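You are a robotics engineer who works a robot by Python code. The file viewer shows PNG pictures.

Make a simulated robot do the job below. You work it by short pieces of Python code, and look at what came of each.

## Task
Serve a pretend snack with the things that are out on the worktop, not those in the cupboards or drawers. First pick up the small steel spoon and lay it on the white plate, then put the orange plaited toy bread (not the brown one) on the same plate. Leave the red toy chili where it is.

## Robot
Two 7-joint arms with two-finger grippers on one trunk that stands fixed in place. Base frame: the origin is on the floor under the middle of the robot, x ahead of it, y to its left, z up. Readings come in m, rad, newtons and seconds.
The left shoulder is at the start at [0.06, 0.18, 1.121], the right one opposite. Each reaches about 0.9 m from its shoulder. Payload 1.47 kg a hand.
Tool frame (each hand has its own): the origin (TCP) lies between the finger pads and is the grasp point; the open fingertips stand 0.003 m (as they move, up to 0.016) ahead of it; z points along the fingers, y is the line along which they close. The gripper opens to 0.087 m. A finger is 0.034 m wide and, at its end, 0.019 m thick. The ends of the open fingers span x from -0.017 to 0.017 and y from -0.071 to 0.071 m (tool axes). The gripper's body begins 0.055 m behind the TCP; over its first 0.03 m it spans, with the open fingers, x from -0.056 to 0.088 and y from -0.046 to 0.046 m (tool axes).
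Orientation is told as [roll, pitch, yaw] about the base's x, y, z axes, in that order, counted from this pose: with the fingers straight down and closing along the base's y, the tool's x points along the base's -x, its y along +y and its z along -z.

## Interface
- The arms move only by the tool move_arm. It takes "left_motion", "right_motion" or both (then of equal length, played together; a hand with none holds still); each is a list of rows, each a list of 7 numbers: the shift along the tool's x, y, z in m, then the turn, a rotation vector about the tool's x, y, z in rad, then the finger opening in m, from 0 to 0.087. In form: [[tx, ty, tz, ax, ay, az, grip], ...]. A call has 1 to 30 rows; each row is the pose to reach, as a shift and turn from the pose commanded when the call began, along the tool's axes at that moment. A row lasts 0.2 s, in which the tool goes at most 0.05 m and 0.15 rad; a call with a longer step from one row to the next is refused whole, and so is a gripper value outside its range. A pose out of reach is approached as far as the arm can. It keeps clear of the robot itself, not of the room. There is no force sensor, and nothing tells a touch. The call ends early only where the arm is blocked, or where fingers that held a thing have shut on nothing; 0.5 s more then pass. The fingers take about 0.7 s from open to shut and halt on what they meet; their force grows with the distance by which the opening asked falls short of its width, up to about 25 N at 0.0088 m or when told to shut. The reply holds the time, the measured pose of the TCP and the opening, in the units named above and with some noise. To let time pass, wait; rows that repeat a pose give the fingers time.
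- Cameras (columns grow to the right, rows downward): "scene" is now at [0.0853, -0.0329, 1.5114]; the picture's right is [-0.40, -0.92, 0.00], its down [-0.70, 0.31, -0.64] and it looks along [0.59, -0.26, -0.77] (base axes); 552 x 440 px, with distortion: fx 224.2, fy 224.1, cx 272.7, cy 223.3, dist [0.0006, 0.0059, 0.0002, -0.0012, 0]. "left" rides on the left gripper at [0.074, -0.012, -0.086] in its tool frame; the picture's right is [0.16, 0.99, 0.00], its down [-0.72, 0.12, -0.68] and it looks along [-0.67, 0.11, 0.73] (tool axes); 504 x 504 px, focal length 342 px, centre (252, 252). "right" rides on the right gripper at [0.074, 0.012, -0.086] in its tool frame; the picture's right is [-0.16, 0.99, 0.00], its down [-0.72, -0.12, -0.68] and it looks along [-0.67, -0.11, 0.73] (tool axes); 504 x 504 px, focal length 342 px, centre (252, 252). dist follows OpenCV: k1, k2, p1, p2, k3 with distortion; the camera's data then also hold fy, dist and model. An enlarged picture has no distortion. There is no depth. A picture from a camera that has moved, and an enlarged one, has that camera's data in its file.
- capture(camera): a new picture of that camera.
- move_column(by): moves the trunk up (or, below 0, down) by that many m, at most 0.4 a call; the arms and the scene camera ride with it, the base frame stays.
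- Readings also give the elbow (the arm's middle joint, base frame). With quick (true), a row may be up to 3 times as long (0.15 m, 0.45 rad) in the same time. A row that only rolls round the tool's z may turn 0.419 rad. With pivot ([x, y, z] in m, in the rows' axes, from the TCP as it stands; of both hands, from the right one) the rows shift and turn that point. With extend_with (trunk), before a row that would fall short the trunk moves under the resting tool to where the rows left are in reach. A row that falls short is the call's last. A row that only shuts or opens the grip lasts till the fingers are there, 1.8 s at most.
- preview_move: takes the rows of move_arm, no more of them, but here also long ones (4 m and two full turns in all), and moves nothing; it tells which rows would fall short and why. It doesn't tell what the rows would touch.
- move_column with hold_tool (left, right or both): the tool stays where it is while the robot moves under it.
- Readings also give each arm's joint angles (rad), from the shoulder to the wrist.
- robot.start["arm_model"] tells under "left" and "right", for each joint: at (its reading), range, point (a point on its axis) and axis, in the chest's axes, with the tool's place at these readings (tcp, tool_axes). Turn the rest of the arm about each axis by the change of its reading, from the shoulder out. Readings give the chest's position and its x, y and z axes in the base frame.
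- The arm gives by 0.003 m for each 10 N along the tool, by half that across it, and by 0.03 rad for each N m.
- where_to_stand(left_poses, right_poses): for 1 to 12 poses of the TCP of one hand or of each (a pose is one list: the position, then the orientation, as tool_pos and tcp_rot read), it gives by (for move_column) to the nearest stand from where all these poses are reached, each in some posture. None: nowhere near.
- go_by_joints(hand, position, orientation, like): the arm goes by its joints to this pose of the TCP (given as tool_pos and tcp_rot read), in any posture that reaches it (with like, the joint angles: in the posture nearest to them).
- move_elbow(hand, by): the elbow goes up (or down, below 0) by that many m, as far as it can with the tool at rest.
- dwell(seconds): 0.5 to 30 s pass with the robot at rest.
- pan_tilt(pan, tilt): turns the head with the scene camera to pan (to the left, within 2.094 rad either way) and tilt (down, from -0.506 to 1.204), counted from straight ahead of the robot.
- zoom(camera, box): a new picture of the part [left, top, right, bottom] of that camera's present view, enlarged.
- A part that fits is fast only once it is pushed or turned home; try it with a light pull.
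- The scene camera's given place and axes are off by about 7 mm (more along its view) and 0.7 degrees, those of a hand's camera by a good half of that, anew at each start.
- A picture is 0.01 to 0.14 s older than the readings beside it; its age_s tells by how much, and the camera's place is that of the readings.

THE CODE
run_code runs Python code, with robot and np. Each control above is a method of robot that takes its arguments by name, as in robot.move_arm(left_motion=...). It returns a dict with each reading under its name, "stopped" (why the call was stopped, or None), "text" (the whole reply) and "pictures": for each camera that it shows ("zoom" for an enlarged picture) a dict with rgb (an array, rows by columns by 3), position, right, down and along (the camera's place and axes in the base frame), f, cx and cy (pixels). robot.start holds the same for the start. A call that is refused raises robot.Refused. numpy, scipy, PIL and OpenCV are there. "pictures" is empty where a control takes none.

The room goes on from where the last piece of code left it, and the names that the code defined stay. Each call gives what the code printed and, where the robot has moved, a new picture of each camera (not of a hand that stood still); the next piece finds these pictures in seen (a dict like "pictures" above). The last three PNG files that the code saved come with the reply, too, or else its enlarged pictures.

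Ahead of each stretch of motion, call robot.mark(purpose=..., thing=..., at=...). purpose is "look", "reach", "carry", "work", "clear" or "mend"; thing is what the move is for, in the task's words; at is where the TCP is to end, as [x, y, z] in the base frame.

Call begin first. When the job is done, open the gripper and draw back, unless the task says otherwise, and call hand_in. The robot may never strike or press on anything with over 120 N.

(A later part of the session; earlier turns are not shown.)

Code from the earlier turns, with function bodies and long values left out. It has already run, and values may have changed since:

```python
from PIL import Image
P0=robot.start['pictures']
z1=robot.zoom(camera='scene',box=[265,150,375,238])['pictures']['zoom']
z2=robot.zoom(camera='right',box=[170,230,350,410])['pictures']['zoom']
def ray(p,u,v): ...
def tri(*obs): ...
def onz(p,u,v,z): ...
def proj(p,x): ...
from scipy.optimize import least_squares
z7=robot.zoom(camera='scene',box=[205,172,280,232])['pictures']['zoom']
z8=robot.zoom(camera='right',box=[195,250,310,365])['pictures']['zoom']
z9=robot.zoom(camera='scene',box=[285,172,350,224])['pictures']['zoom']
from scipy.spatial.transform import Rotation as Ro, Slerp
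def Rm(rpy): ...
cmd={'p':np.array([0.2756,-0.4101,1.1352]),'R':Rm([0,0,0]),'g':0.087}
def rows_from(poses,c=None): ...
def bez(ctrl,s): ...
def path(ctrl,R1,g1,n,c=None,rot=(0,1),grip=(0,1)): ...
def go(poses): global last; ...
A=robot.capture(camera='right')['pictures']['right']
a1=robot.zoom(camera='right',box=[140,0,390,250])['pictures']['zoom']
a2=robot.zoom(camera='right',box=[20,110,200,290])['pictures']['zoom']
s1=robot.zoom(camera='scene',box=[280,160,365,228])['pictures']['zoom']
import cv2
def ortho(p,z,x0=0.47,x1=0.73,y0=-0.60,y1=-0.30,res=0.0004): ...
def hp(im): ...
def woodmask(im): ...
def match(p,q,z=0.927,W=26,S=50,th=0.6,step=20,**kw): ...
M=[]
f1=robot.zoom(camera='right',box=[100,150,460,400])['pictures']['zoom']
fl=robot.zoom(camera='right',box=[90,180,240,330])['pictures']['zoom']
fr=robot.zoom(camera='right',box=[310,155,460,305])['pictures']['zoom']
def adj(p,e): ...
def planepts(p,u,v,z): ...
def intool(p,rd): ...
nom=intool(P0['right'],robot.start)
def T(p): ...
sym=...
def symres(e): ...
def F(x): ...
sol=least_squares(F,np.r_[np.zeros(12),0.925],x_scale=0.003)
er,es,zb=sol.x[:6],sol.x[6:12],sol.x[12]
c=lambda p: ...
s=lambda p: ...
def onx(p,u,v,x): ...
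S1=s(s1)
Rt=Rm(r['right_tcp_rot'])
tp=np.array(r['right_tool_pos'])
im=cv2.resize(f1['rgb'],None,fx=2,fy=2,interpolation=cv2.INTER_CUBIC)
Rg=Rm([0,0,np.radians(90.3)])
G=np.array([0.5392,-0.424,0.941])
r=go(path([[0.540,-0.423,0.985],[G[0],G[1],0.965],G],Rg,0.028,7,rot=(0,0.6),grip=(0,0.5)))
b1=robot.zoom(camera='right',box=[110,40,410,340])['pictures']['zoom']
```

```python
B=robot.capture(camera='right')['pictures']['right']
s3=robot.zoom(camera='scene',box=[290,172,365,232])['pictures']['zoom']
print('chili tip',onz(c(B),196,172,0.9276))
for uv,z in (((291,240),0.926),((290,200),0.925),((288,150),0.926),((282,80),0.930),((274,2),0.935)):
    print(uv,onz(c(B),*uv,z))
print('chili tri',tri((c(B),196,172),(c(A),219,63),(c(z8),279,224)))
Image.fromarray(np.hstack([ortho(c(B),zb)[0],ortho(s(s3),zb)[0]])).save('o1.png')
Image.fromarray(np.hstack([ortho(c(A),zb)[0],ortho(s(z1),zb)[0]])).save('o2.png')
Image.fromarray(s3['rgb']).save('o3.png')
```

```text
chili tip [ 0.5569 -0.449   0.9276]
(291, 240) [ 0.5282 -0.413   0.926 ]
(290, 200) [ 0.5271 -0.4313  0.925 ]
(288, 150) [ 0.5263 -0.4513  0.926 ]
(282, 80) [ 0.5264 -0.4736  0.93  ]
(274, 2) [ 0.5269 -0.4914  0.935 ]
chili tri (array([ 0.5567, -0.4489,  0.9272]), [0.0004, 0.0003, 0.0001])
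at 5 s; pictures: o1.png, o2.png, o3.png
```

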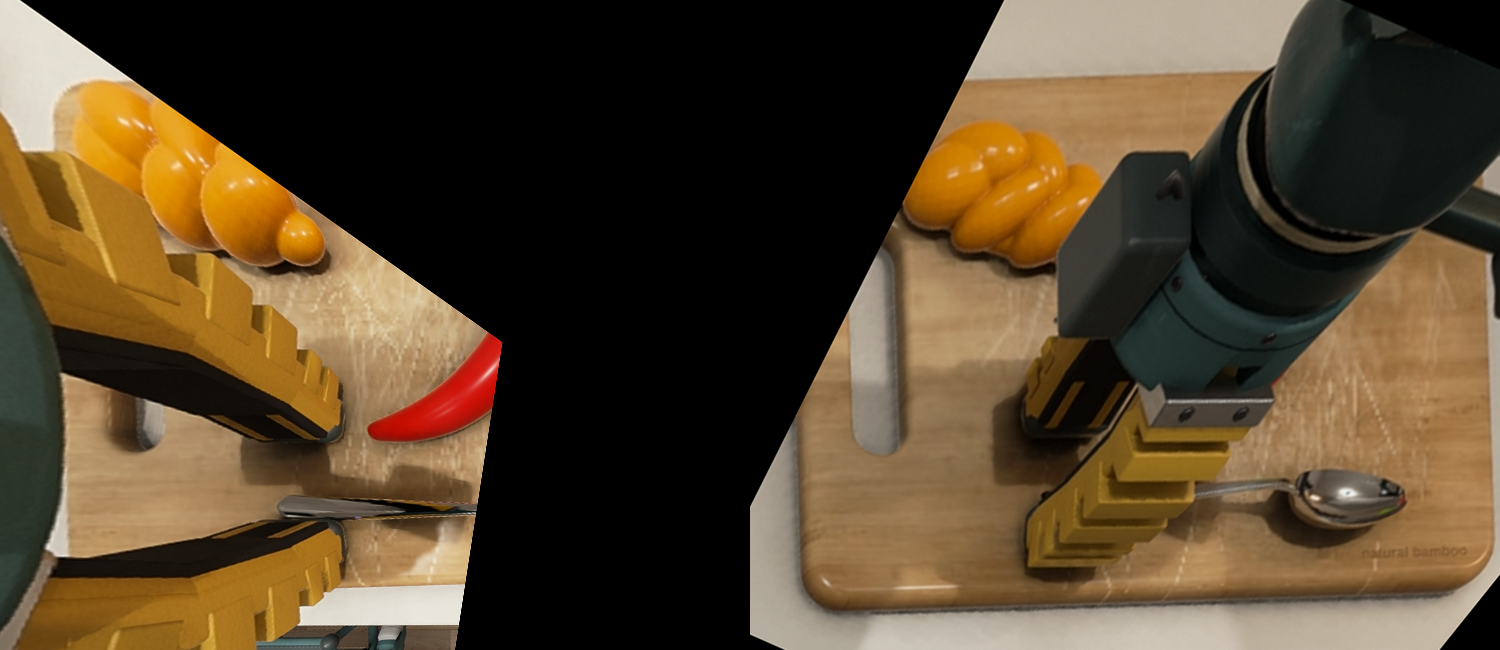

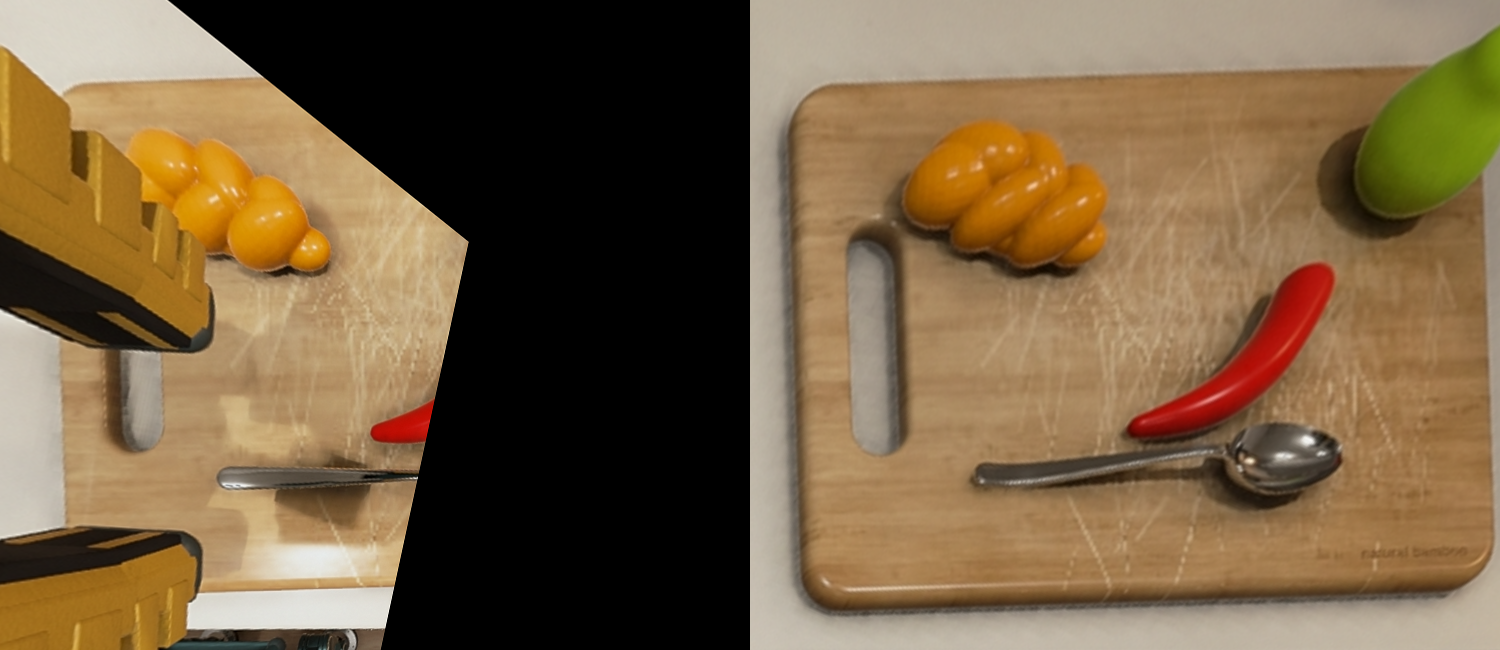

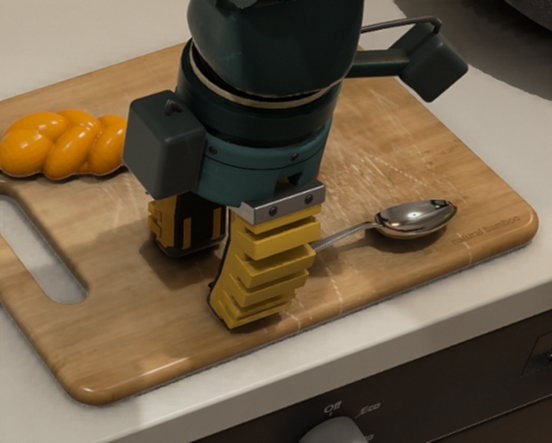

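```python
def symtri(p,a,b):
    q=c(T(p));m=np.array([1,-1,1.]);o1,d1=ray(q,*a);o2,d2=ray(q,*b);o1=o1*m;d1=d1*m
    t=np.linalg.lstsq(np.stack([d1,-d2],1),o2-o1,rcond=None)[0];return (o2+d2*t[1]).round(4)
print('rib1',symtri(b1,(63,282),(452,229)),'pad corner',symtri(b1,(166,286),(342,260)),'rib3',symtri(b1,(5,348),(503,285)))
o=match(A,B,z=0.927,x0=0.45,W=20);print(len(o))
if len(o)>5: M.append((A,'r',B,'r',o))
o=match(z8,B,z=0.927,x0=0.45,W=20);print(len(o))
if len(o)>5: M.append((z8,'r',B,'r',o))
sol=least_squares(F,sol.x,x_scale=0.003);print(sol.x.round(4),sol.cost)
h=B['rgb'].astype(int);red=(h[...,0]>110)&(h[...,1]<60)&(h[...,2]<60)
for v in (168,160,140,120,100,80,60,40,20):
    us=np.where(red[v,:240])[0];print(v,onz(c(B),us.max(),v,0.930),onz(c(B),us.min(),v,0.932))
print('bowl',onz(s(s3),457,207,0.9367),'neck',onz(s(s3),376,224,0.937))
```

```text
rib1 [0.0165 0.0383 0.0087] pad corner [0.0146 0.0173 0.0062] rib3 [ 0.0291  0.0344 -0.0255]
15
14
[-5.80e-03 -1.80e-03 -2.50e-03 -4.00e-04  5.40e-03  2.10e-03  6.30e-03
 -2.00e-03  4.90e-03  9.40e-03  1.40e-03  1.30e-03  9.24e-01] 35.4368308977889
168 [ 0.5541 -0.4514  0.93  ] [ 0.5585 -0.4532  0.932 ]
160 [ 0.5527 -0.454   0.93  ] [ 0.5596 -0.4562  0.932 ]
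140 [ 0.5523 -0.4606  0.93  ] [ 0.5626 -0.4632  0.932 ]
120 [ 0.5525 -0.4668  0.93  ] [ 0.5662 -0.4697  0.932 ]
100 [ 0.5535 -0.4725  0.93  ] [ 0.5701 -0.4758  0.932 ]
80 [ 0.5546 -0.4779  0.93  ] [ 0.5748 -0.4817  0.932 ]
60 [ 0.5565 -0.4831  0.93  ] [ 0.5806 -0.4873  0.932 ]
40 [ 0.559 -0.488  0.93 ] [ 0.5869 -0.4927  0.932 ]
20 [ 0.5617 -0.4926  0.93  ] [ 0.5907 -0.4974  0.932 ]
bowl [ 0.5188 -0.5508  0.9367] neck [ 0.5248 -0.5063  0.937 ]
at 5 s; pictures: none, as the robot has not moved
```

```python
er,es,zb=sol.x[:6],sol.x[6:12],sol.x[12]
G=np.array([0.5193,-0.449,0.941])
robot.mark(purpose='mend',thing='small steel spoon',at=G.tolist())
r=go([([x,y,0.941],Rg,g) for x,y,g in ((0.534,-0.4243,0.021),(0.527,-0.425,0.014),(0.5215,-0.4275,0.014),(0.5195,-0.433,0.014),(0.5193,-0.442,0.014),(G[0],G[1],0.014))])
b2=robot.zoom(camera='right',box=[110,0,410,300])['pictures']['zoom']
s4=robot.zoom(camera='scene',box=[290,172,365,232])['pictures']['zoom']
```

```text
{'stopped': None, 't': 6.8, 'right_tool_pos': [0.5189, -0.4493, 0.9394], 'right_tcp_rot': [0.001, -0.001, 1.577], 'right_finger_gap': 0.0167, 'right_joint angles': [0.501, 0.593, 0.003, 1.641, -0.44, 0.787, -1.778], 'right_elbow': [0.2659, -0.3828, 1.3464], 'chest position': [0.0314, 0.0003, 1.1212]}
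at 7 s; pictures: scene, right, 032_zoom.png, 033_zoom.png
```

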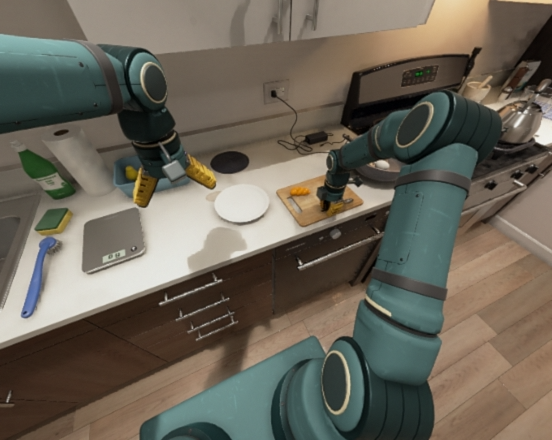

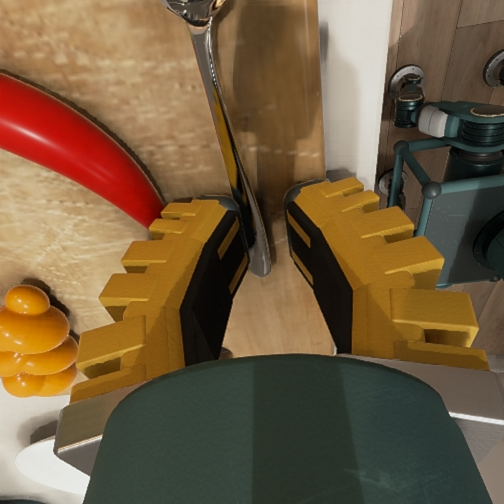

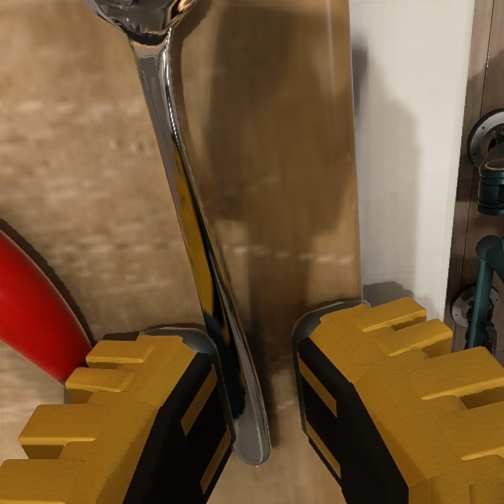

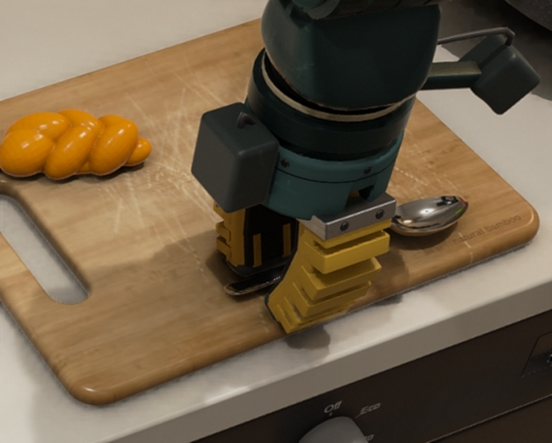

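```python
print(onz(c(b2),255,466,0.926),onz(c(b2),150,45,0.937))
robot.mark(purpose='reach',thing='small steel spoon',at=G.tolist())
r=go([(G,Rg,0.0)])
b3=robot.zoom(camera='right',box=[110,0,410,300])['pictures']['zoom']
s5=robot.zoom(camera='scene',box=[290,172,365,232])['pictures']['zoom']
b4=robot.zoom(camera='right',box=[0,340,164,504])['pictures']['zoom']
```

```text
[ 0.5217 -0.4181  0.926 ] [ 0.5234 -0.5134  0.937 ]
{'stopped': None, 't': 7.8, 'right_tool_pos': [0.5189, -0.4479, 0.9417], 'right_tcp_rot': [0.0, 0.001, 1.577], 'right_finger_gap': 0.0, 'right_joint angles': [0.499, 0.59, 0.003, 1.641, -0.442, 0.789, -1.777], 'right_elbow': [0.2659, -0.3815, 1.3463], 'chest position': [0.0311, 0.0004, 1.1212]}
at 8 s; pictures: scene, right, 036_zoom.png, 037_zoom.png, 038_zoom.png
```

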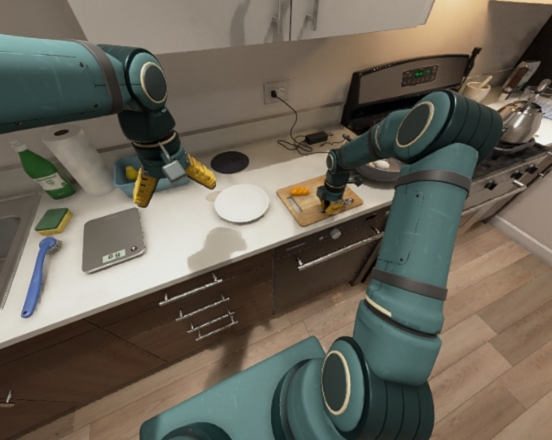

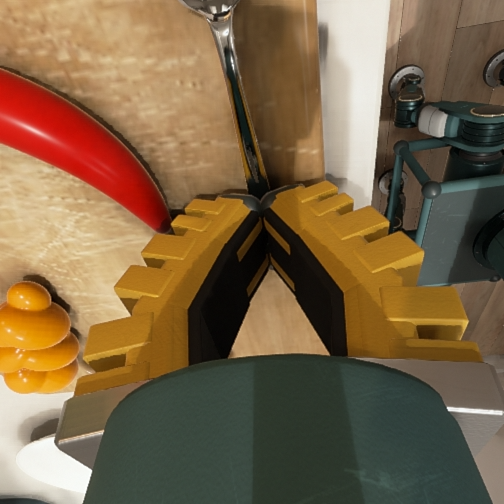

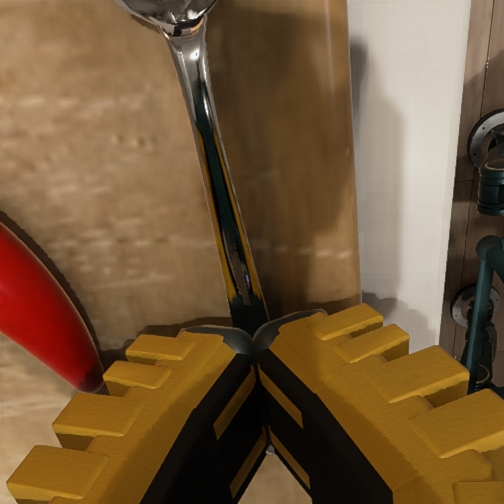

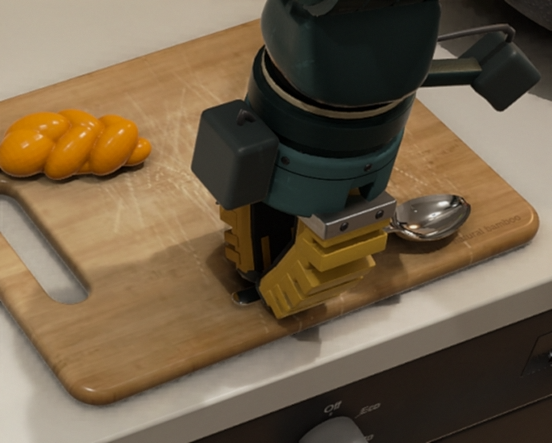

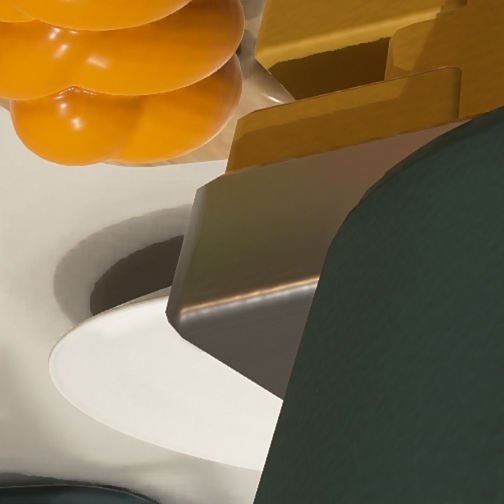

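```python
print('rib1',symtri(b3,(129,336),(373,304)),'pad corner',symtri(b3,(240,353),(260,354)),'nail',symtri(b3,(249,338),(256,335)),'nail outer',symtri(b3,(185,327),(326,311)))
for uv,z in (((186,30),0.937),((205,130),0.937),((228,230),0.935),((247,320),0.932)):print(uv,onz(c(b3),*uv,z))
print('bowl tip',onz(s(s5),471,205,0.9367),'end',onz(s(s5),233,298,0.926))
print('chili tip',onz(c(b3),98,392,0.9276))
b5=robot.zoom(camera='right',box=[200,160,330,290])['pictures']['zoom']
s6=robot.zoom(camera='scene',box=[315,188,360,224])['pictures']['zoom']
```

```text
rib1 [0.02   0.0227 0.0036] pad corner [ 0.0193  0.0017 -0.0059] nail [0.0144 0.0007 0.0073] nail outer [0.008  0.0158 0.0223]
(186, 30) [ 0.5196 -0.5134  0.937 ]
(205, 130) [ 0.5194 -0.5008  0.937 ]
(228, 230) [ 0.5187 -0.4841  0.935 ]
(247, 320) [ 0.5183 -0.4638  0.932 ]
bowl tip [ 0.5174 -0.5581  0.9367] end [ 0.5185 -0.4216  0.926 ]
chili tip [ 0.5553 -0.4471  0.9276]
at 8 s; pictures: 040_zoom.png, 041_zoom.png
```

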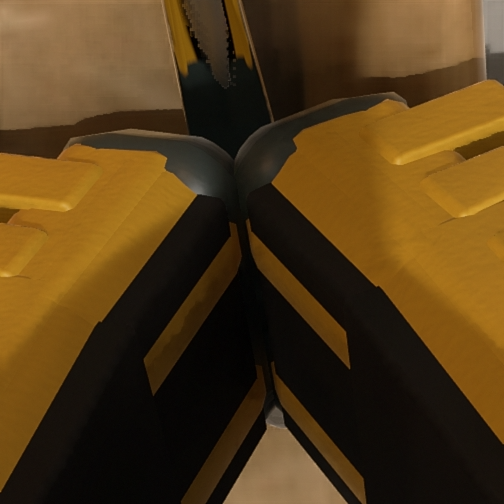

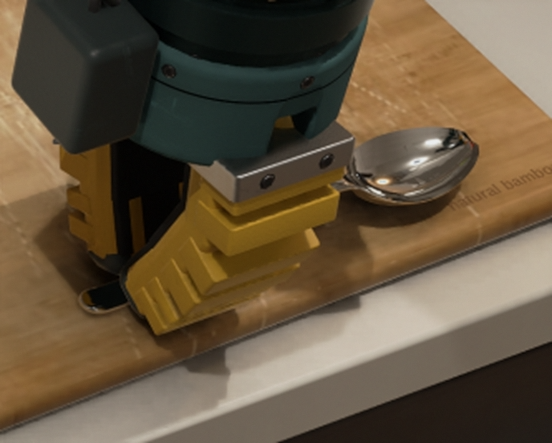

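```python
def tx(p,uv,x): return onx(c(T(p)),*uv,x)[1:]
print('g=.042 padcorner',tx(fl,(337,104),.0146),tx(fr,(78,123),.0146),'step',tx(fl,(297,215),.0146),tx(fr,(131,226),.0146),'rib',tx(fr,(306,71),.0165))
print('g=.017 padcorner',tx(b2,(197,352),.0146),tx(b2,(308,337),.0146),'step',tx(b2,(152,417),.0146),tx(b2,(352,385),.0146),'rib',tx(b2,(410,298),.0165))
print('g=0 padcorner',tx(b5,(197,194),.0146),tx(b5,(272,183),.0146),'step',tx(b5,(101,322),.0146),tx(b5,(379,287),.0146),'rib',tx(b3,(373,304),.0165))
print('strip',tx(b5,(233,224),.009),tx(b5,(250,222),.009),tx(b5,(147,375),.009),tx(b5,(347,350),.009))
```

```text
g=.042 padcorner [-0.0234  0.0059] [0.0234 0.0059] step [-0.0249 -0.0103] [ 0.025  -0.0102] rib [0.0443 0.0065]
g=.017 padcorner [-0.0108  0.0039] [0.0106 0.0039] step [-0.0179 -0.0135] [ 0.0165 -0.0116] rib [0.0306 0.0095]
g=0 padcorner [-0.0031  0.0019] [0.0031 0.002 ] step [-0.0104 -0.0126] [ 0.0103 -0.0125] rib [0.0236 0.0092]
strip [-0.0009  0.0047] [0.0006 0.0046] [-0.0079 -0.0129] [ 0.0074 -0.0128]
at 8 s; pictures: none, as the robot has not moved
```

```python
G0=G.copy();G=np.array([0.5195,-0.494,0.940])
robot.mark(purpose='mend',thing='small steel spoon',at=G.tolist())
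cc=dict(cmd,g=0.016)
r=go([(G0,Rg,0.016)]+path([[0.5194,-0.47,0.943],G],Rg,0.016,5,c=cc))
b6=robot.zoom(camera='right',box=[110,0,410,300])['pictures']['zoom']
s7=robot.zoom(camera='scene',box=[315,185,365,225])['pictures']['zoom']
```

```text
{'stopped': None, 't': 9.8, 'right_tool_pos': [0.5189, -0.4926, 0.9405], 'right_tcp_rot': [0.0, -0.001, 1.577], 'right_finger_gap': 0.018, 'right_joint angles': [0.578, 0.623, 0.019, 1.536, -0.415, 0.834, -1.881], 'right_elbow': [0.2634, -0.3973, 1.331], 'chest position': [0.0312, 0.0004, 1.1212]}
at 10 s; pictures: scene, right, 043_zoom.png, 044_zoom.png
```

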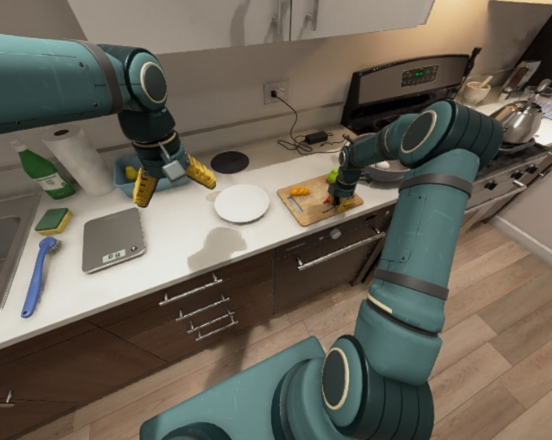

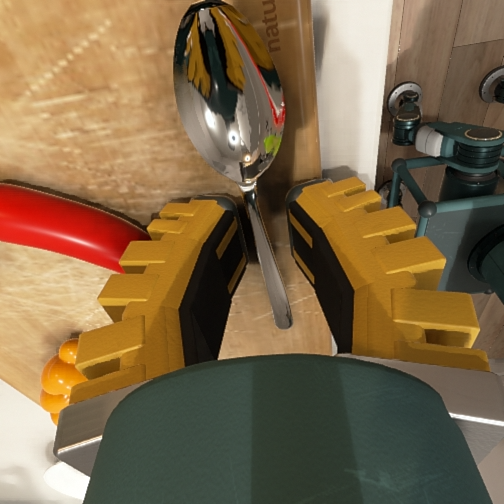

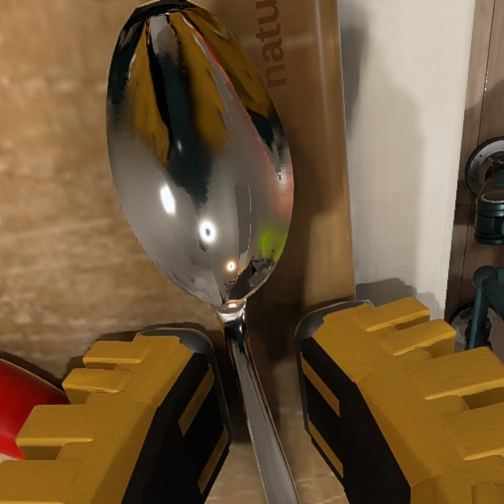

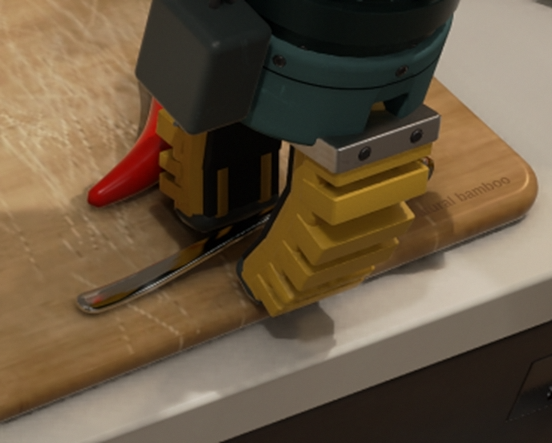

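```python
print('neck',tri((c(b3),186,34),(c(b6),232,309)))
G=np.array([0.5195,-0.494,0.9388])
robot.mark(purpose='reach',thing='small steel spoon',at=G.tolist())
r=go([(G,Rg,0.012),(G,Rg,0.0)])
b7=robot.zoom(camera='right',box=[90,0,440,350])['pictures']['zoom']
s8=robot.zoom(camera='scene',box=[315,185,365,225])['pictures']['zoom']
```

```text
neck (array([ 0.5208, -0.5122,  0.9312]), [0.0006, 0.0006])
{'stopped': None, 't': 10.6, 'right_tool_pos': [0.5176, -0.4936, 0.9408], 'right_tcp_rot': [0.0, 0.001, 1.577], 'right_finger_gap': 0.0024, 'right_joint angles': [0.579, 0.623, 0.017, 1.534, -0.415, 0.834, -1.883], 'right_elbow': [0.2634, -0.3973, 1.331], 'chest position': [0.031, 0.0006, 1.1213]}
at 11 s; pictures: scene, right, 047_zoom.png, 048_zoom.png
```

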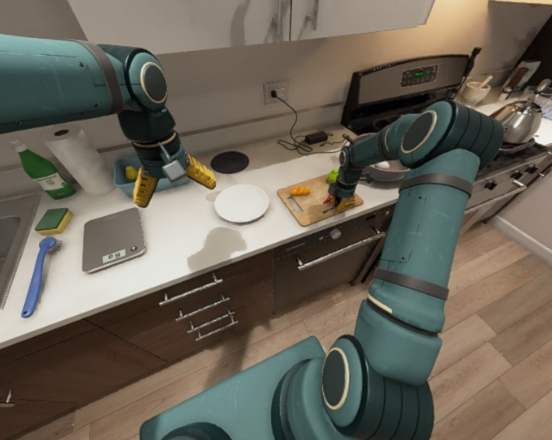

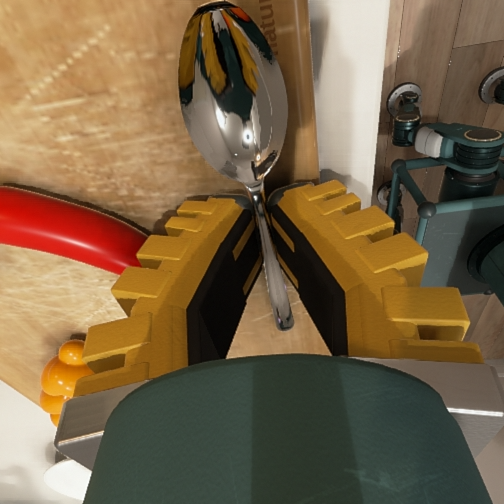

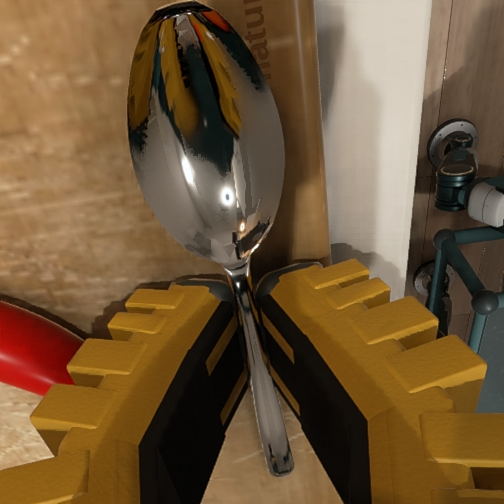

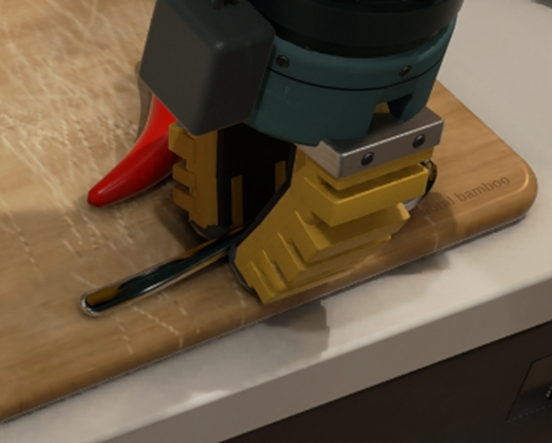

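```python
pl7=[(69,240),(85,183),(125,141),(190,105),(280,90),(370,103),(435,140),(471,210),(450,280),(400,326),(330,358),(250,369),(170,358),(105,320),(78,280)]
plb=[(50,365),(66,335),(100,312),(160,290),(70,400),(120,432),(190,457),(255,470)]
def Fp(x):
    res=[]
    for p,pts in ((s(z7),pl7),(c(b4),plb)):
        u,v=np.array(pts,float).T;X=planepts(p,u,v,x[3])[:,:2]
        res.append(np.linalg.norm(X-x[:2],axis=1)-x[2])
    return np.concatenate(res)
sp=least_squares(Fp,[.69,-.18,.1,.925]);print(sp.x.round(4),sp.fun.round(4))
# worktop's front edge
for z in (0.90,0.905,0.91,0.915):
    print(z,onz(c(z8),250,42,z),onz(c(z2),250,45,z),onz(c(B),455,50,z),onz(c(B),440,150,z),onz(s(z1),300,380,z))
```

```text
[ 0.6776 -0.1769  0.0998  0.9345] [-0.0005  0.0003 -0.0005  0.0001 -0.0014 -0.0013 -0.0007 -0.0001 -0.0001
 -0.0008 -0.0004 -0.0002  0.0007  0.     -0.0009 -0.0015 -0.0009  0.0011
  0.0045 -0.0016  0.0004  0.0025  0.0012]
0.9 [ 0.5042 -0.4492  0.9   ] [ 0.4822 -0.4365  0.9   ] [ 0.4676 -0.4646  0.9   ] [ 0.4647 -0.4283  0.9   ] [ 0.4784 -0.4145  0.9   ]
0.905 [ 0.4994 -0.4485  0.905 ] [ 0.4778 -0.4359  0.905 ] [ 0.4701 -0.4661  0.905 ] [ 0.4673 -0.4312  0.905 ] [ 0.4752 -0.4114  0.905 ]
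0.91 [ 0.4946 -0.4477  0.91  ] [ 0.4733 -0.4354  0.91  ] [ 0.4725 -0.4676  0.91  ] [ 0.4699 -0.4341  0.91  ] [ 0.4719 -0.4084  0.91  ]
0.915 [ 0.4898 -0.447   0.915 ] [ 0.4689 -0.4349  0.915 ] [ 0.475  -0.4691  0.915 ] [ 0.4725 -0.437   0.915 ] [ 0.4687 -0.4053  0.915 ]
at 11 s; pictures: none, as the robot has not moved
```

```python
PS=np.array([0.648,-0.181,0.938])
robot.mark(purpose='carry',thing='small steel spoon',at=PS.tolist())
pp=path([[0.5195,-0.494,1.03],[0.53,-0.46,1.03],[0.635,-0.21,1.02],[PS[0],PS[1],1.02],[PS[0],PS[1],0.968]],Rg,0.0,17)
print(np.array([p[0] for p in pp]).round(3))
r=go(pp)
C=robot.capture(camera='right')['pictures']['right']
s9=robot.zoom(camera='scene',box=[205,172,280,232])['pictures']['zoom']
l1=robot.zoom(camera='left',box=[0,90,200,290])['pictures']['zoom']
s10=robot.zoom(camera='scene',box=[285,172,350,224])['pictures']['zoom']
```

```text
[[ 0.52  -0.494  0.95 ]
 [ 0.52  -0.492  0.966]
 [ 0.523 -0.485  0.984]
 [ 0.529 -0.469  1.   ]
 [ 0.538 -0.446  1.01 ]
 [ 0.549 -0.42   1.016]
 [ 0.56  -0.392  1.019]
 [ 0.572 -0.362  1.02 ]
 [ 0.584 -0.333  1.02 ]
 [ 0.596 -0.304  1.02 ]
 [ 0.608 -0.276  1.018]
 [ 0.619 -0.249  1.015]
 [ 0.629 -0.225  1.01 ]
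 [ 0.638 -0.204  1.004]
 [ 0.645 -0.188  0.993]
 [ 0.648 -0.182  0.979]
 [ 0.648 -0.181  0.968]]
{'stopped': None, 't': 14.3, 'right_tool_pos': [0.6469, -0.1797, 0.9667], 'right_tcp_rot': [0.0, 0.001, 1.577], 'right_finger_gap': 0.0, 'right_joint angles': [0.017, 0.852, 0.065, 1.374, -0.483, 0.984, -1.265], 'right_elbow': [0.3601, -0.2577, 1.3155], 'chest position': [0.0315, 0.0002, 1.1212]}
at 14 s; pictures: scene, right, 052_zoom.png, 053_zoom.png, 054_zoom.png
```

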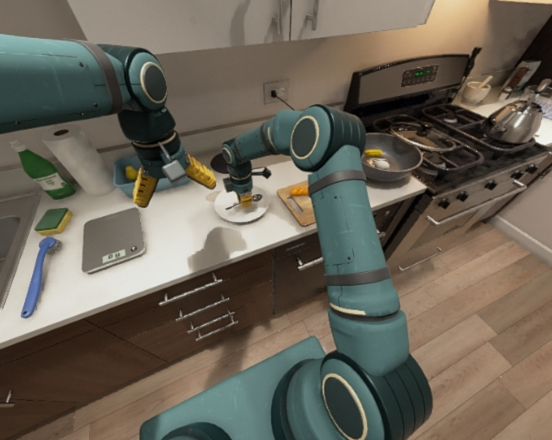

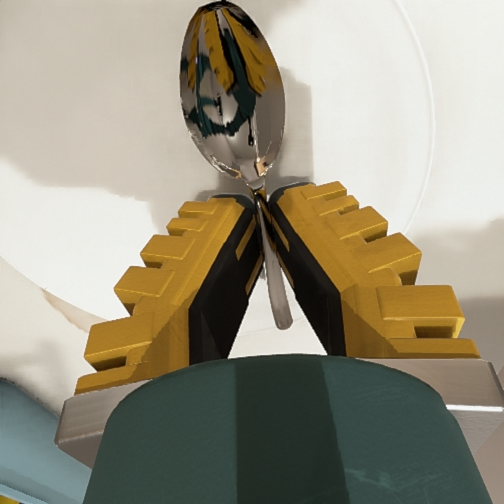

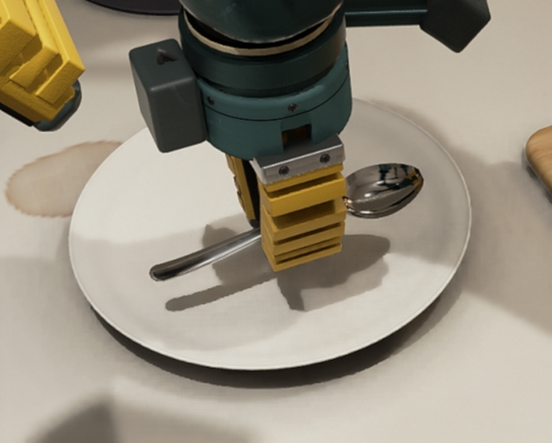

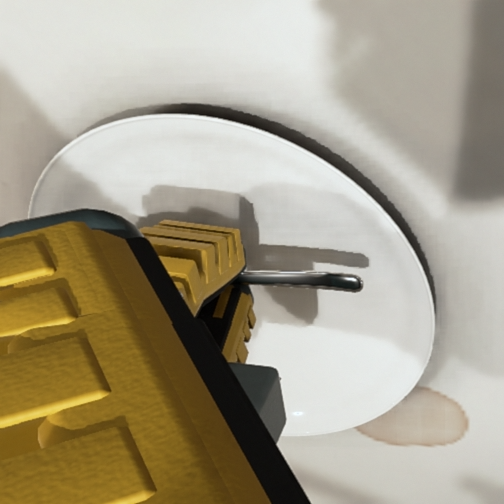

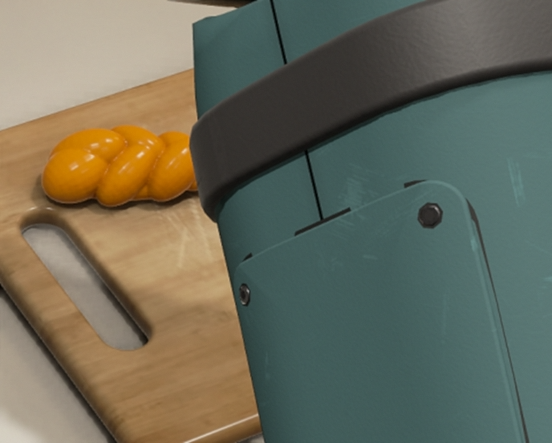

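```python
c1=robot.zoom(camera='right',box=[230,0,480,250])['pictures']['zoom']
s11=robot.zoom(camera='scene',box=[220,190,268,228])['pictures']['zoom']
print('shadow corner',tri((c(C),311,86),(s(s9),357,296)))
plc=[(396,5),(415,45),(429,90),(434,130),(431,175),(419,220),(10,264),(45,287),(90,310)]
def Fp(x):
    res=[]
    for p,pts in ((s(z7),pl7),(c(C),plc)):
        u,v=np.array(pts,float).T;X=planepts(p,u,v,x[3])[:,:2]
        res.append(np.linalg.norm(X-x[:2],axis=1)-x[2])
    return np.concatenate(res)
sp=least_squares(Fp,[.69,-.18,.1,.925]);print(sp.x.round(4),sp.fun.round(4))
print('end',tri((c(C),285,328),(s(s9),151,274)),'tip',tri((c(C),216,3),(s(s9),422,176)))
print('left/scene end',tri((l1,363,284),(s(s9),150,274)),'shadow end',tri((l1,369,262),(s(s9),165,306)),'corner',tri((l1,150,186),(s(s9),357,296)))
```

```text
shadow corner (array([ 0.626 , -0.2062,  0.9139]), [0.0041, 0.0041])
[ 0.6795 -0.1765  0.0996  0.9329] [-0.0009 -0.     -0.0006  0.0002 -0.0008 -0.0004  0.0005  0.0013  0.0011
  0.0003  0.0004  0.0002  0.0008 -0.0001 -0.0012 -0.0018 -0.0019 -0.0014
 -0.0008  0.0004  0.0027  0.0016  0.0003 -0.0001]
end (array([ 0.6456, -0.1089,  0.9535]), [0.0007, 0.0007]) tip (array([ 0.6497, -0.2469,  0.9602]), [0.0008, 0.0008])
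left/scene end (array([ 0.6486, -0.1105,  0.9516]), [0.002, 0.002]) shadow end (array([ 0.66  , -0.1157,  0.9164]), [0.0022, 0.0022]) corner (array([ 0.6085, -0.2   ,  0.9452]), [0.0075, 0.0075])
at 14 s; pictures: 056_zoom.png, 057_zoom.png
```

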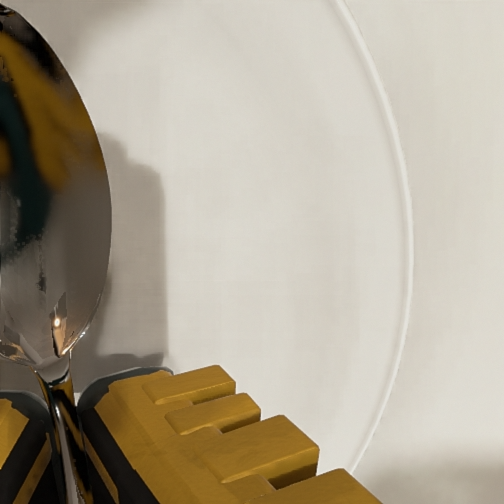

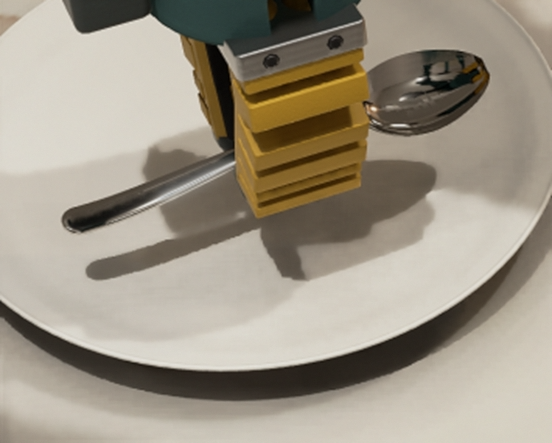

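```python
print(tri((c(c1),161,174),(s(s11),420,240)),tri((c(c1),122,141),(s(s11),433,208)))
kw=dict(x0=0.57,x1=0.79,y0=-0.29,y1=-0.07,res=0.0005)
Image.fromarray(np.hstack([ortho(p,0.918,**kw)[0] for p in (c(C),s(s9),l1)])).save('o1.png')
```

```text
(array([ 0.6251, -0.2129,  0.9214]), [0.0006, 0.0006]) (array([ 0.6321, -0.2206,  0.9259]), [0.0004, 0.0004])
at 14 s; pictures: o1.png
```

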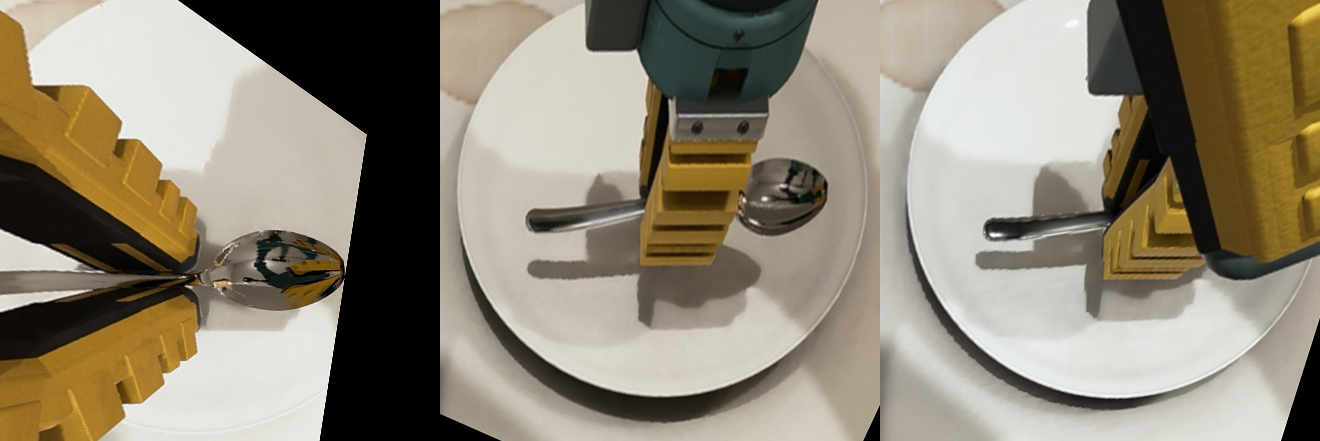

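```python
PS=np.array([0.648,-0.181,0.937])
robot.mark(purpose='carry',thing='small steel spoon',at=PS.tolist())
r=go(path([PS],Rg,0.0,5))
robot.mark(purpose='clear',thing='small steel spoon',at=PS.tolist())
r=go([(PS,Rg,0.022)])
s12=robot.zoom(camera='scene',box=[205,172,280,232])['pictures']['zoom']
# visual hull of the bread
def omask(im):
    h=cv2.cvtColor(im,cv2.COLOR_RGB2HSV);m=((h[...,0]>8)&(h[...,0]<26)&(h[...,1]>185)&(h[...,2]>70)).astype('u1')
    from scipy.ndimage import binary_fill_holes
    return binary_fill_holes(cv2.morphologyEx(m,cv2.MORPH_CLOSE,np.ones((7,7),'u1')))
X=np.stack(np.meshgrid(np.arange(.59,.70,.001),np.arange(-.45,-.33,.001),np.arange(.924,.98,.001),indexing='ij'),-1).reshape(-1,3)
for p in (c(z2),c(A),s(z9),c(B)):
    m=omask(p['rgb']);d=X-p['position'];w=d@p['along']
    u=np.round(p['cx']+p['f']*(d@p['right'])/w).astype(int);v=np.round(p['cy']+p['f']*(d@p['down'])/w).astype(int)
    ins=(u>=0)&(u<m.shape[1])&(v>=0)&(v<m.shape[0])
    X=X[~ins|m[v.clip(0,m.shape[0]-1),u.clip(0,m.shape[1]-1)]]
mu=X.mean(0);w,V=np.linalg.eigh(np.cov(X[:,:2].T));ax=V[:,1]*np.sign(V[1,1]);nx=np.array([ax[1],-ax[0]])
print(mu,np.degrees(np.arctan2(ax[1],ax[0])),X[:,2].max())
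a=(X[:,:2]-mu[:2])@ax;b=(X[:,:2]-mu[:2])@nx
for t in np.arange(-.045,.045,.005):
    k=(a>=t)&(a<t+.005)
    if k.any():print(round(t,3),b[k].min().round(3),b[k].max().round(3),X[k,2].max().round(3))
```

```text
{'stopped': None, 't': 15.6, 'right_tool_pos': [0.6497, -0.1823, 0.9377], 'right_tcp_rot': [-0.003, -0.004, 1.573], 'right_finger_gap': 0.0003, 'right_joint angles': [0.033, 0.897, 0.056, 1.374, -0.494, 0.932, -1.262], 'right_elbow': [0.3661, -0.253, 1.3043], 'chest position': [0.0311, 0.0001, 1.1213]}
{'stopped': None, 't': 16.4, 'right_tool_pos': [0.6481, -0.1811, 0.9358], 'right_tcp_rot': [-0.003, -0.004, 1.573], 'right_finger_gap': 0.0239, 'right_joint angles': [0.033, 0.897, 0.054, 1.381, -0.496, 0.927, -1.26], 'right_elbow': [0.3688, -0.2571, 1.3016], 'chest position': [0.0313, 0.0002, 1.1212]}
[ 0.63007759 -0.39269358  0.94390578] 40.34536180518584 0.9790000000000001
-0.045 -0.014 -0.011 0.973
-0.04 -0.02 0.017 0.977
-0.035 -0.026 0.028 0.979
-0.03 -0.03 0.03 0.979
-0.025 -0.032 0.031 0.978
-0.02 -0.033 0.031 0.976
-0.015 -0.035 0.031 0.975
-0.01 -0.037 0.032 0.973
-0.005 -0.039 0.032 0.972
-0.0 -0.038 0.033 0.97
0.005 -0.036 0.032 0.967
0.01 -0.033 0.031 0.962
0.015 -0.029 0.027 0.956
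0.02 -0.026 0.025 0.953
0.025 -0.022 0.026 0.95
0.03 -0.019 0.025 0.947
0.035 -0.015 0.023 0.943
0.04 -0.003 0.019 0.934
at 16 s; pictures: scene, right, 060_zoom.png
```

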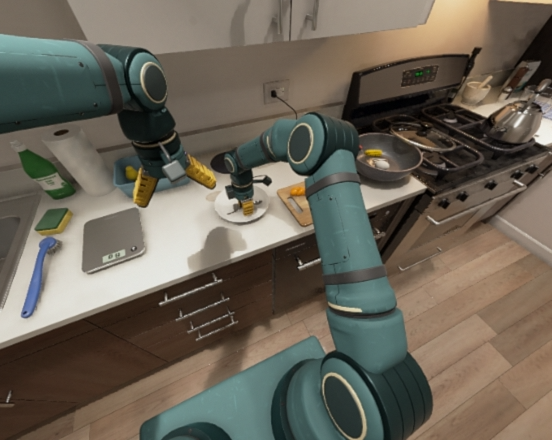

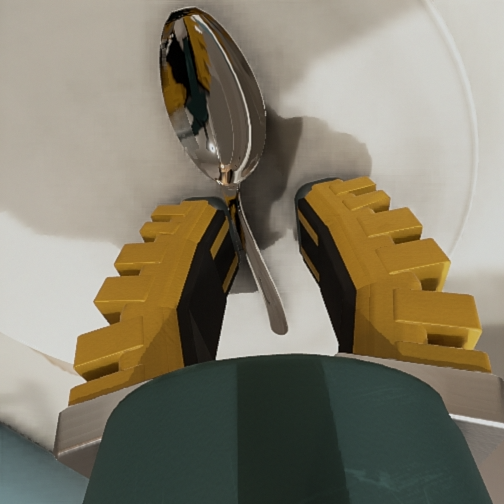

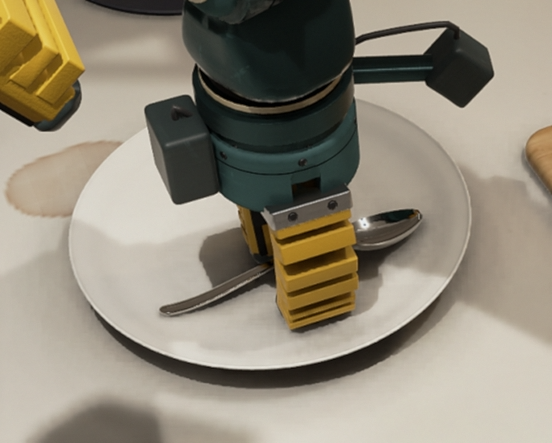

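```python
robot.mark(purpose='clear',thing='small steel spoon',at=[0.659,-0.184,0.98])
r=go([([0.651,-0.181,0.937],Rg,0.040),([0.656,-0.181,0.9375],Rg,0.046),([0.659,-0.181,0.941],Rg,0.046),([0.659,-0.181,0.951],Rg,0.05),([0.659,-0.182,0.966],Rg,0.055),([0.659,-0.184,0.98],Rg,0.06)])
Rb=Rm([0,0,np.radians(72)])
robot.mark(purpose='reach',thing='orange plaited toy bread',at=[0.637,-0.393,0.941])
r=go(path([[0.658,-0.195,1.03],[0.640,-0.37,1.04],[0.637,-0.393,0.99]],Rb,0.068,11))
D=robot.capture(camera='right')['pictures']['right']
d1=robot.zoom(camera='right',box=[110,0,410,300])['pictures']['zoom']
s13=robot.zoom(camera='scene',box=[205,172,280,232])['pictures']['zoom']
s14=robot.zoom(camera='scene',box=[280,166,355,226])['pictures']['zoom']
```

```text
{'stopped': None, 't': 18.0, 'right_tool_pos': [0.6576, -0.1831, 0.9796], 'right_tcp_rot': [-0.003, -0.004, 1.573], 'right_finger_gap': 0.0621, 'right_joint angles': [0.021, 0.86, 0.073, 1.314, -0.475, 1.028, -1.288], 'right_elbow': [0.3612, -0.2586, 1.3158], 'chest position': [0.0311, 0.0002, 1.1212]}
{'stopped': None, 't': 21.0, 'right_tool_pos': [0.6361, -0.3924, 0.9875], 'right_tcp_rot': [0.003, -0.002, 1.263], 'right_finger_gap': 0.0704, 'right_joint angles': [0.311, 0.778, 0.012, 1.215, -0.387, 1.075, -1.389], 'right_elbow': [0.3293, -0.3375, 1.311], 'chest position': [0.0315, 0.0001, 1.1212]}
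at 21 s; pictures: scene, right, 065_zoom.png, 066_zoom.png, 067_zoom.png
```

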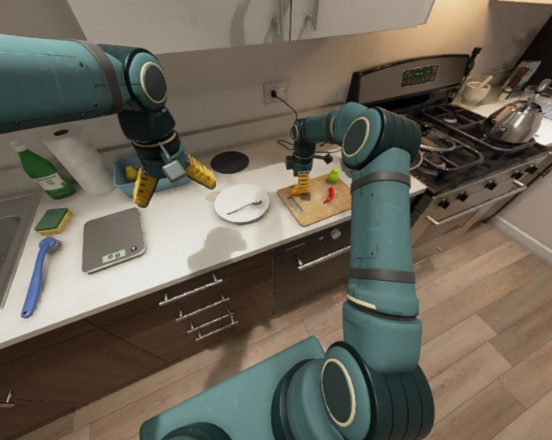

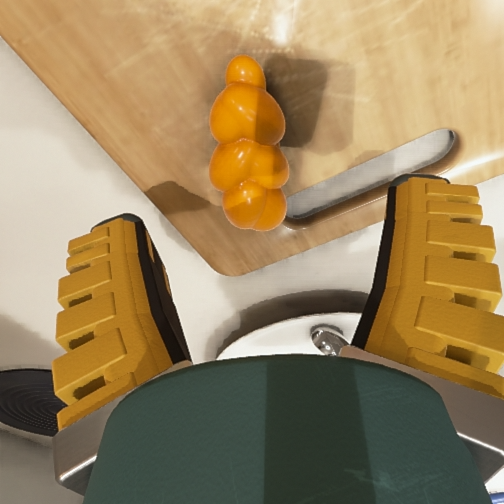

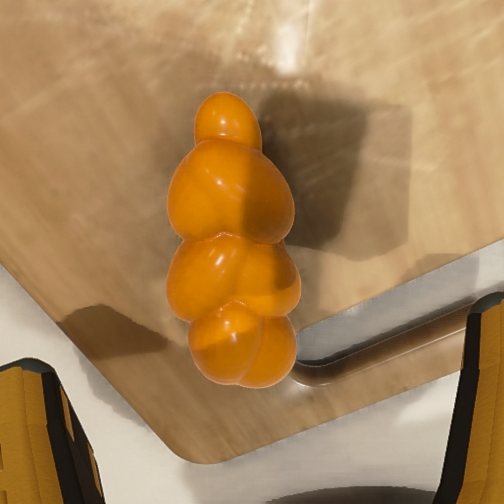

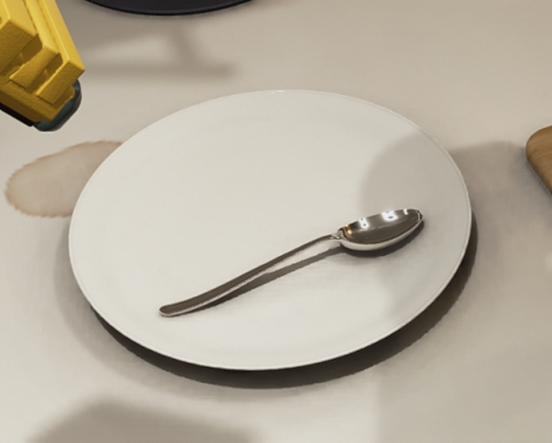

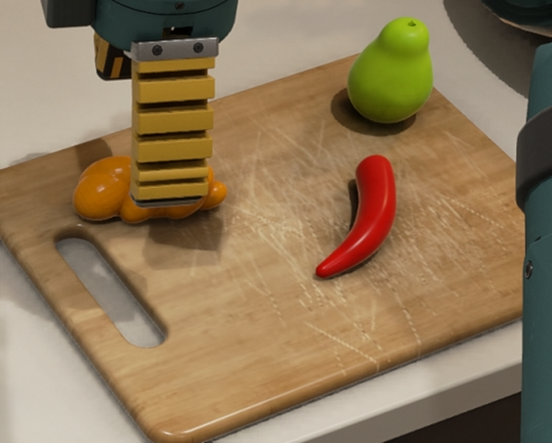

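```python
print('crease1',tri((c(d1),226,234),(c(a2),180,245)),'crease2',tri((c(d1),236,301),(c(a2),195,327)))
for nm,a,b in (('ball',(194,125),(261,135)),('1',(167,200),(294,208)),('2',(166,287),(300,287)),('3',(189,340),(297,345)),('ends',(225,92),(247,387))):
    p,q=onz(c(d1),*a,0.937),onz(c(d1),*b,0.937);print(nm,p,q,((p+q)/2).round(4),np.linalg.norm(p-q).round(4))
print('spoon',onz(s(s13),160,312,0.922),onz(s(s13),335,236,0.930),onz(s(s13),423,216,0.931),onz(s(s13),375,214,0.934))
print('chili tip',onz(s(s14),316,272,0.9276))
```

```text
crease1 (array([ 0.6323, -0.4133,  0.9493]), [0.0019, 0.0019]) crease2 (array([ 0.638 , -0.3974,  0.9506]), [0.0019, 0.0019])
ball [ 0.63   -0.4358  0.937 ] [ 0.6177 -0.4273  0.937 ] [ 0.6238 -0.4316  0.937 ] 0.015
1 [ 0.644  -0.4243  0.937 ] [ 0.6176 -0.4087  0.937 ] [ 0.6308 -0.4165  0.937 ] 0.0307
2 [ 0.6566 -0.4045  0.937 ] [ 0.6246 -0.3882  0.937 ] [ 0.6406 -0.3964  0.937 ] 0.0359
3 [ 0.6597 -0.3869  0.937 ] [ 0.6326 -0.3711  0.937 ] [ 0.6462 -0.379   0.937 ] 0.0314
ends [ 0.6209 -0.4384  0.937 ] [ 0.6525 -0.3636  0.937 ] [ 0.6367 -0.401   0.937 ] 0.0812
spoon [ 0.6499 -0.1099  0.922 ] [ 0.657 -0.203  0.93 ] [ 0.6516 -0.248   0.931 ] [ 0.6597 -0.2255  0.934 ]
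chili tip [ 0.5569 -0.4508  0.9276]
at 21 s; pictures: none, as the robot has not moved
```

```python
Rb=Rm([0,0,np.radians(67)]);GB=np.array([0.6388,-0.399,0.9405])
robot.mark(purpose='reach',thing='orange plaited toy bread',at=GB.tolist())
r=go(path([[GB[0],GB[1],0.97],GB],Rb,0.06,6,rot=(0,0.6)))
e1=robot.zoom(camera='right',box=[110,40,410,340])['pictures']['zoom']
```

```text
{'stopped': None, 't': 22.6, 'right_tool_pos': [0.6374, -0.398, 0.9405], 'right_tcp_rot': [0.0, -0.002, 1.167], 'right_finger_gap': 0.0624, 'right_joint angles': [0.328, 0.852, -0.014, 1.211, -0.379, 0.995, -1.309], 'right_elbow': [0.3425, -0.3434, 1.2858], 'chest position': [0.0314, 0.0002, 1.1212]}
at 23 s; pictures: scene, right, 070_zoom.png
```

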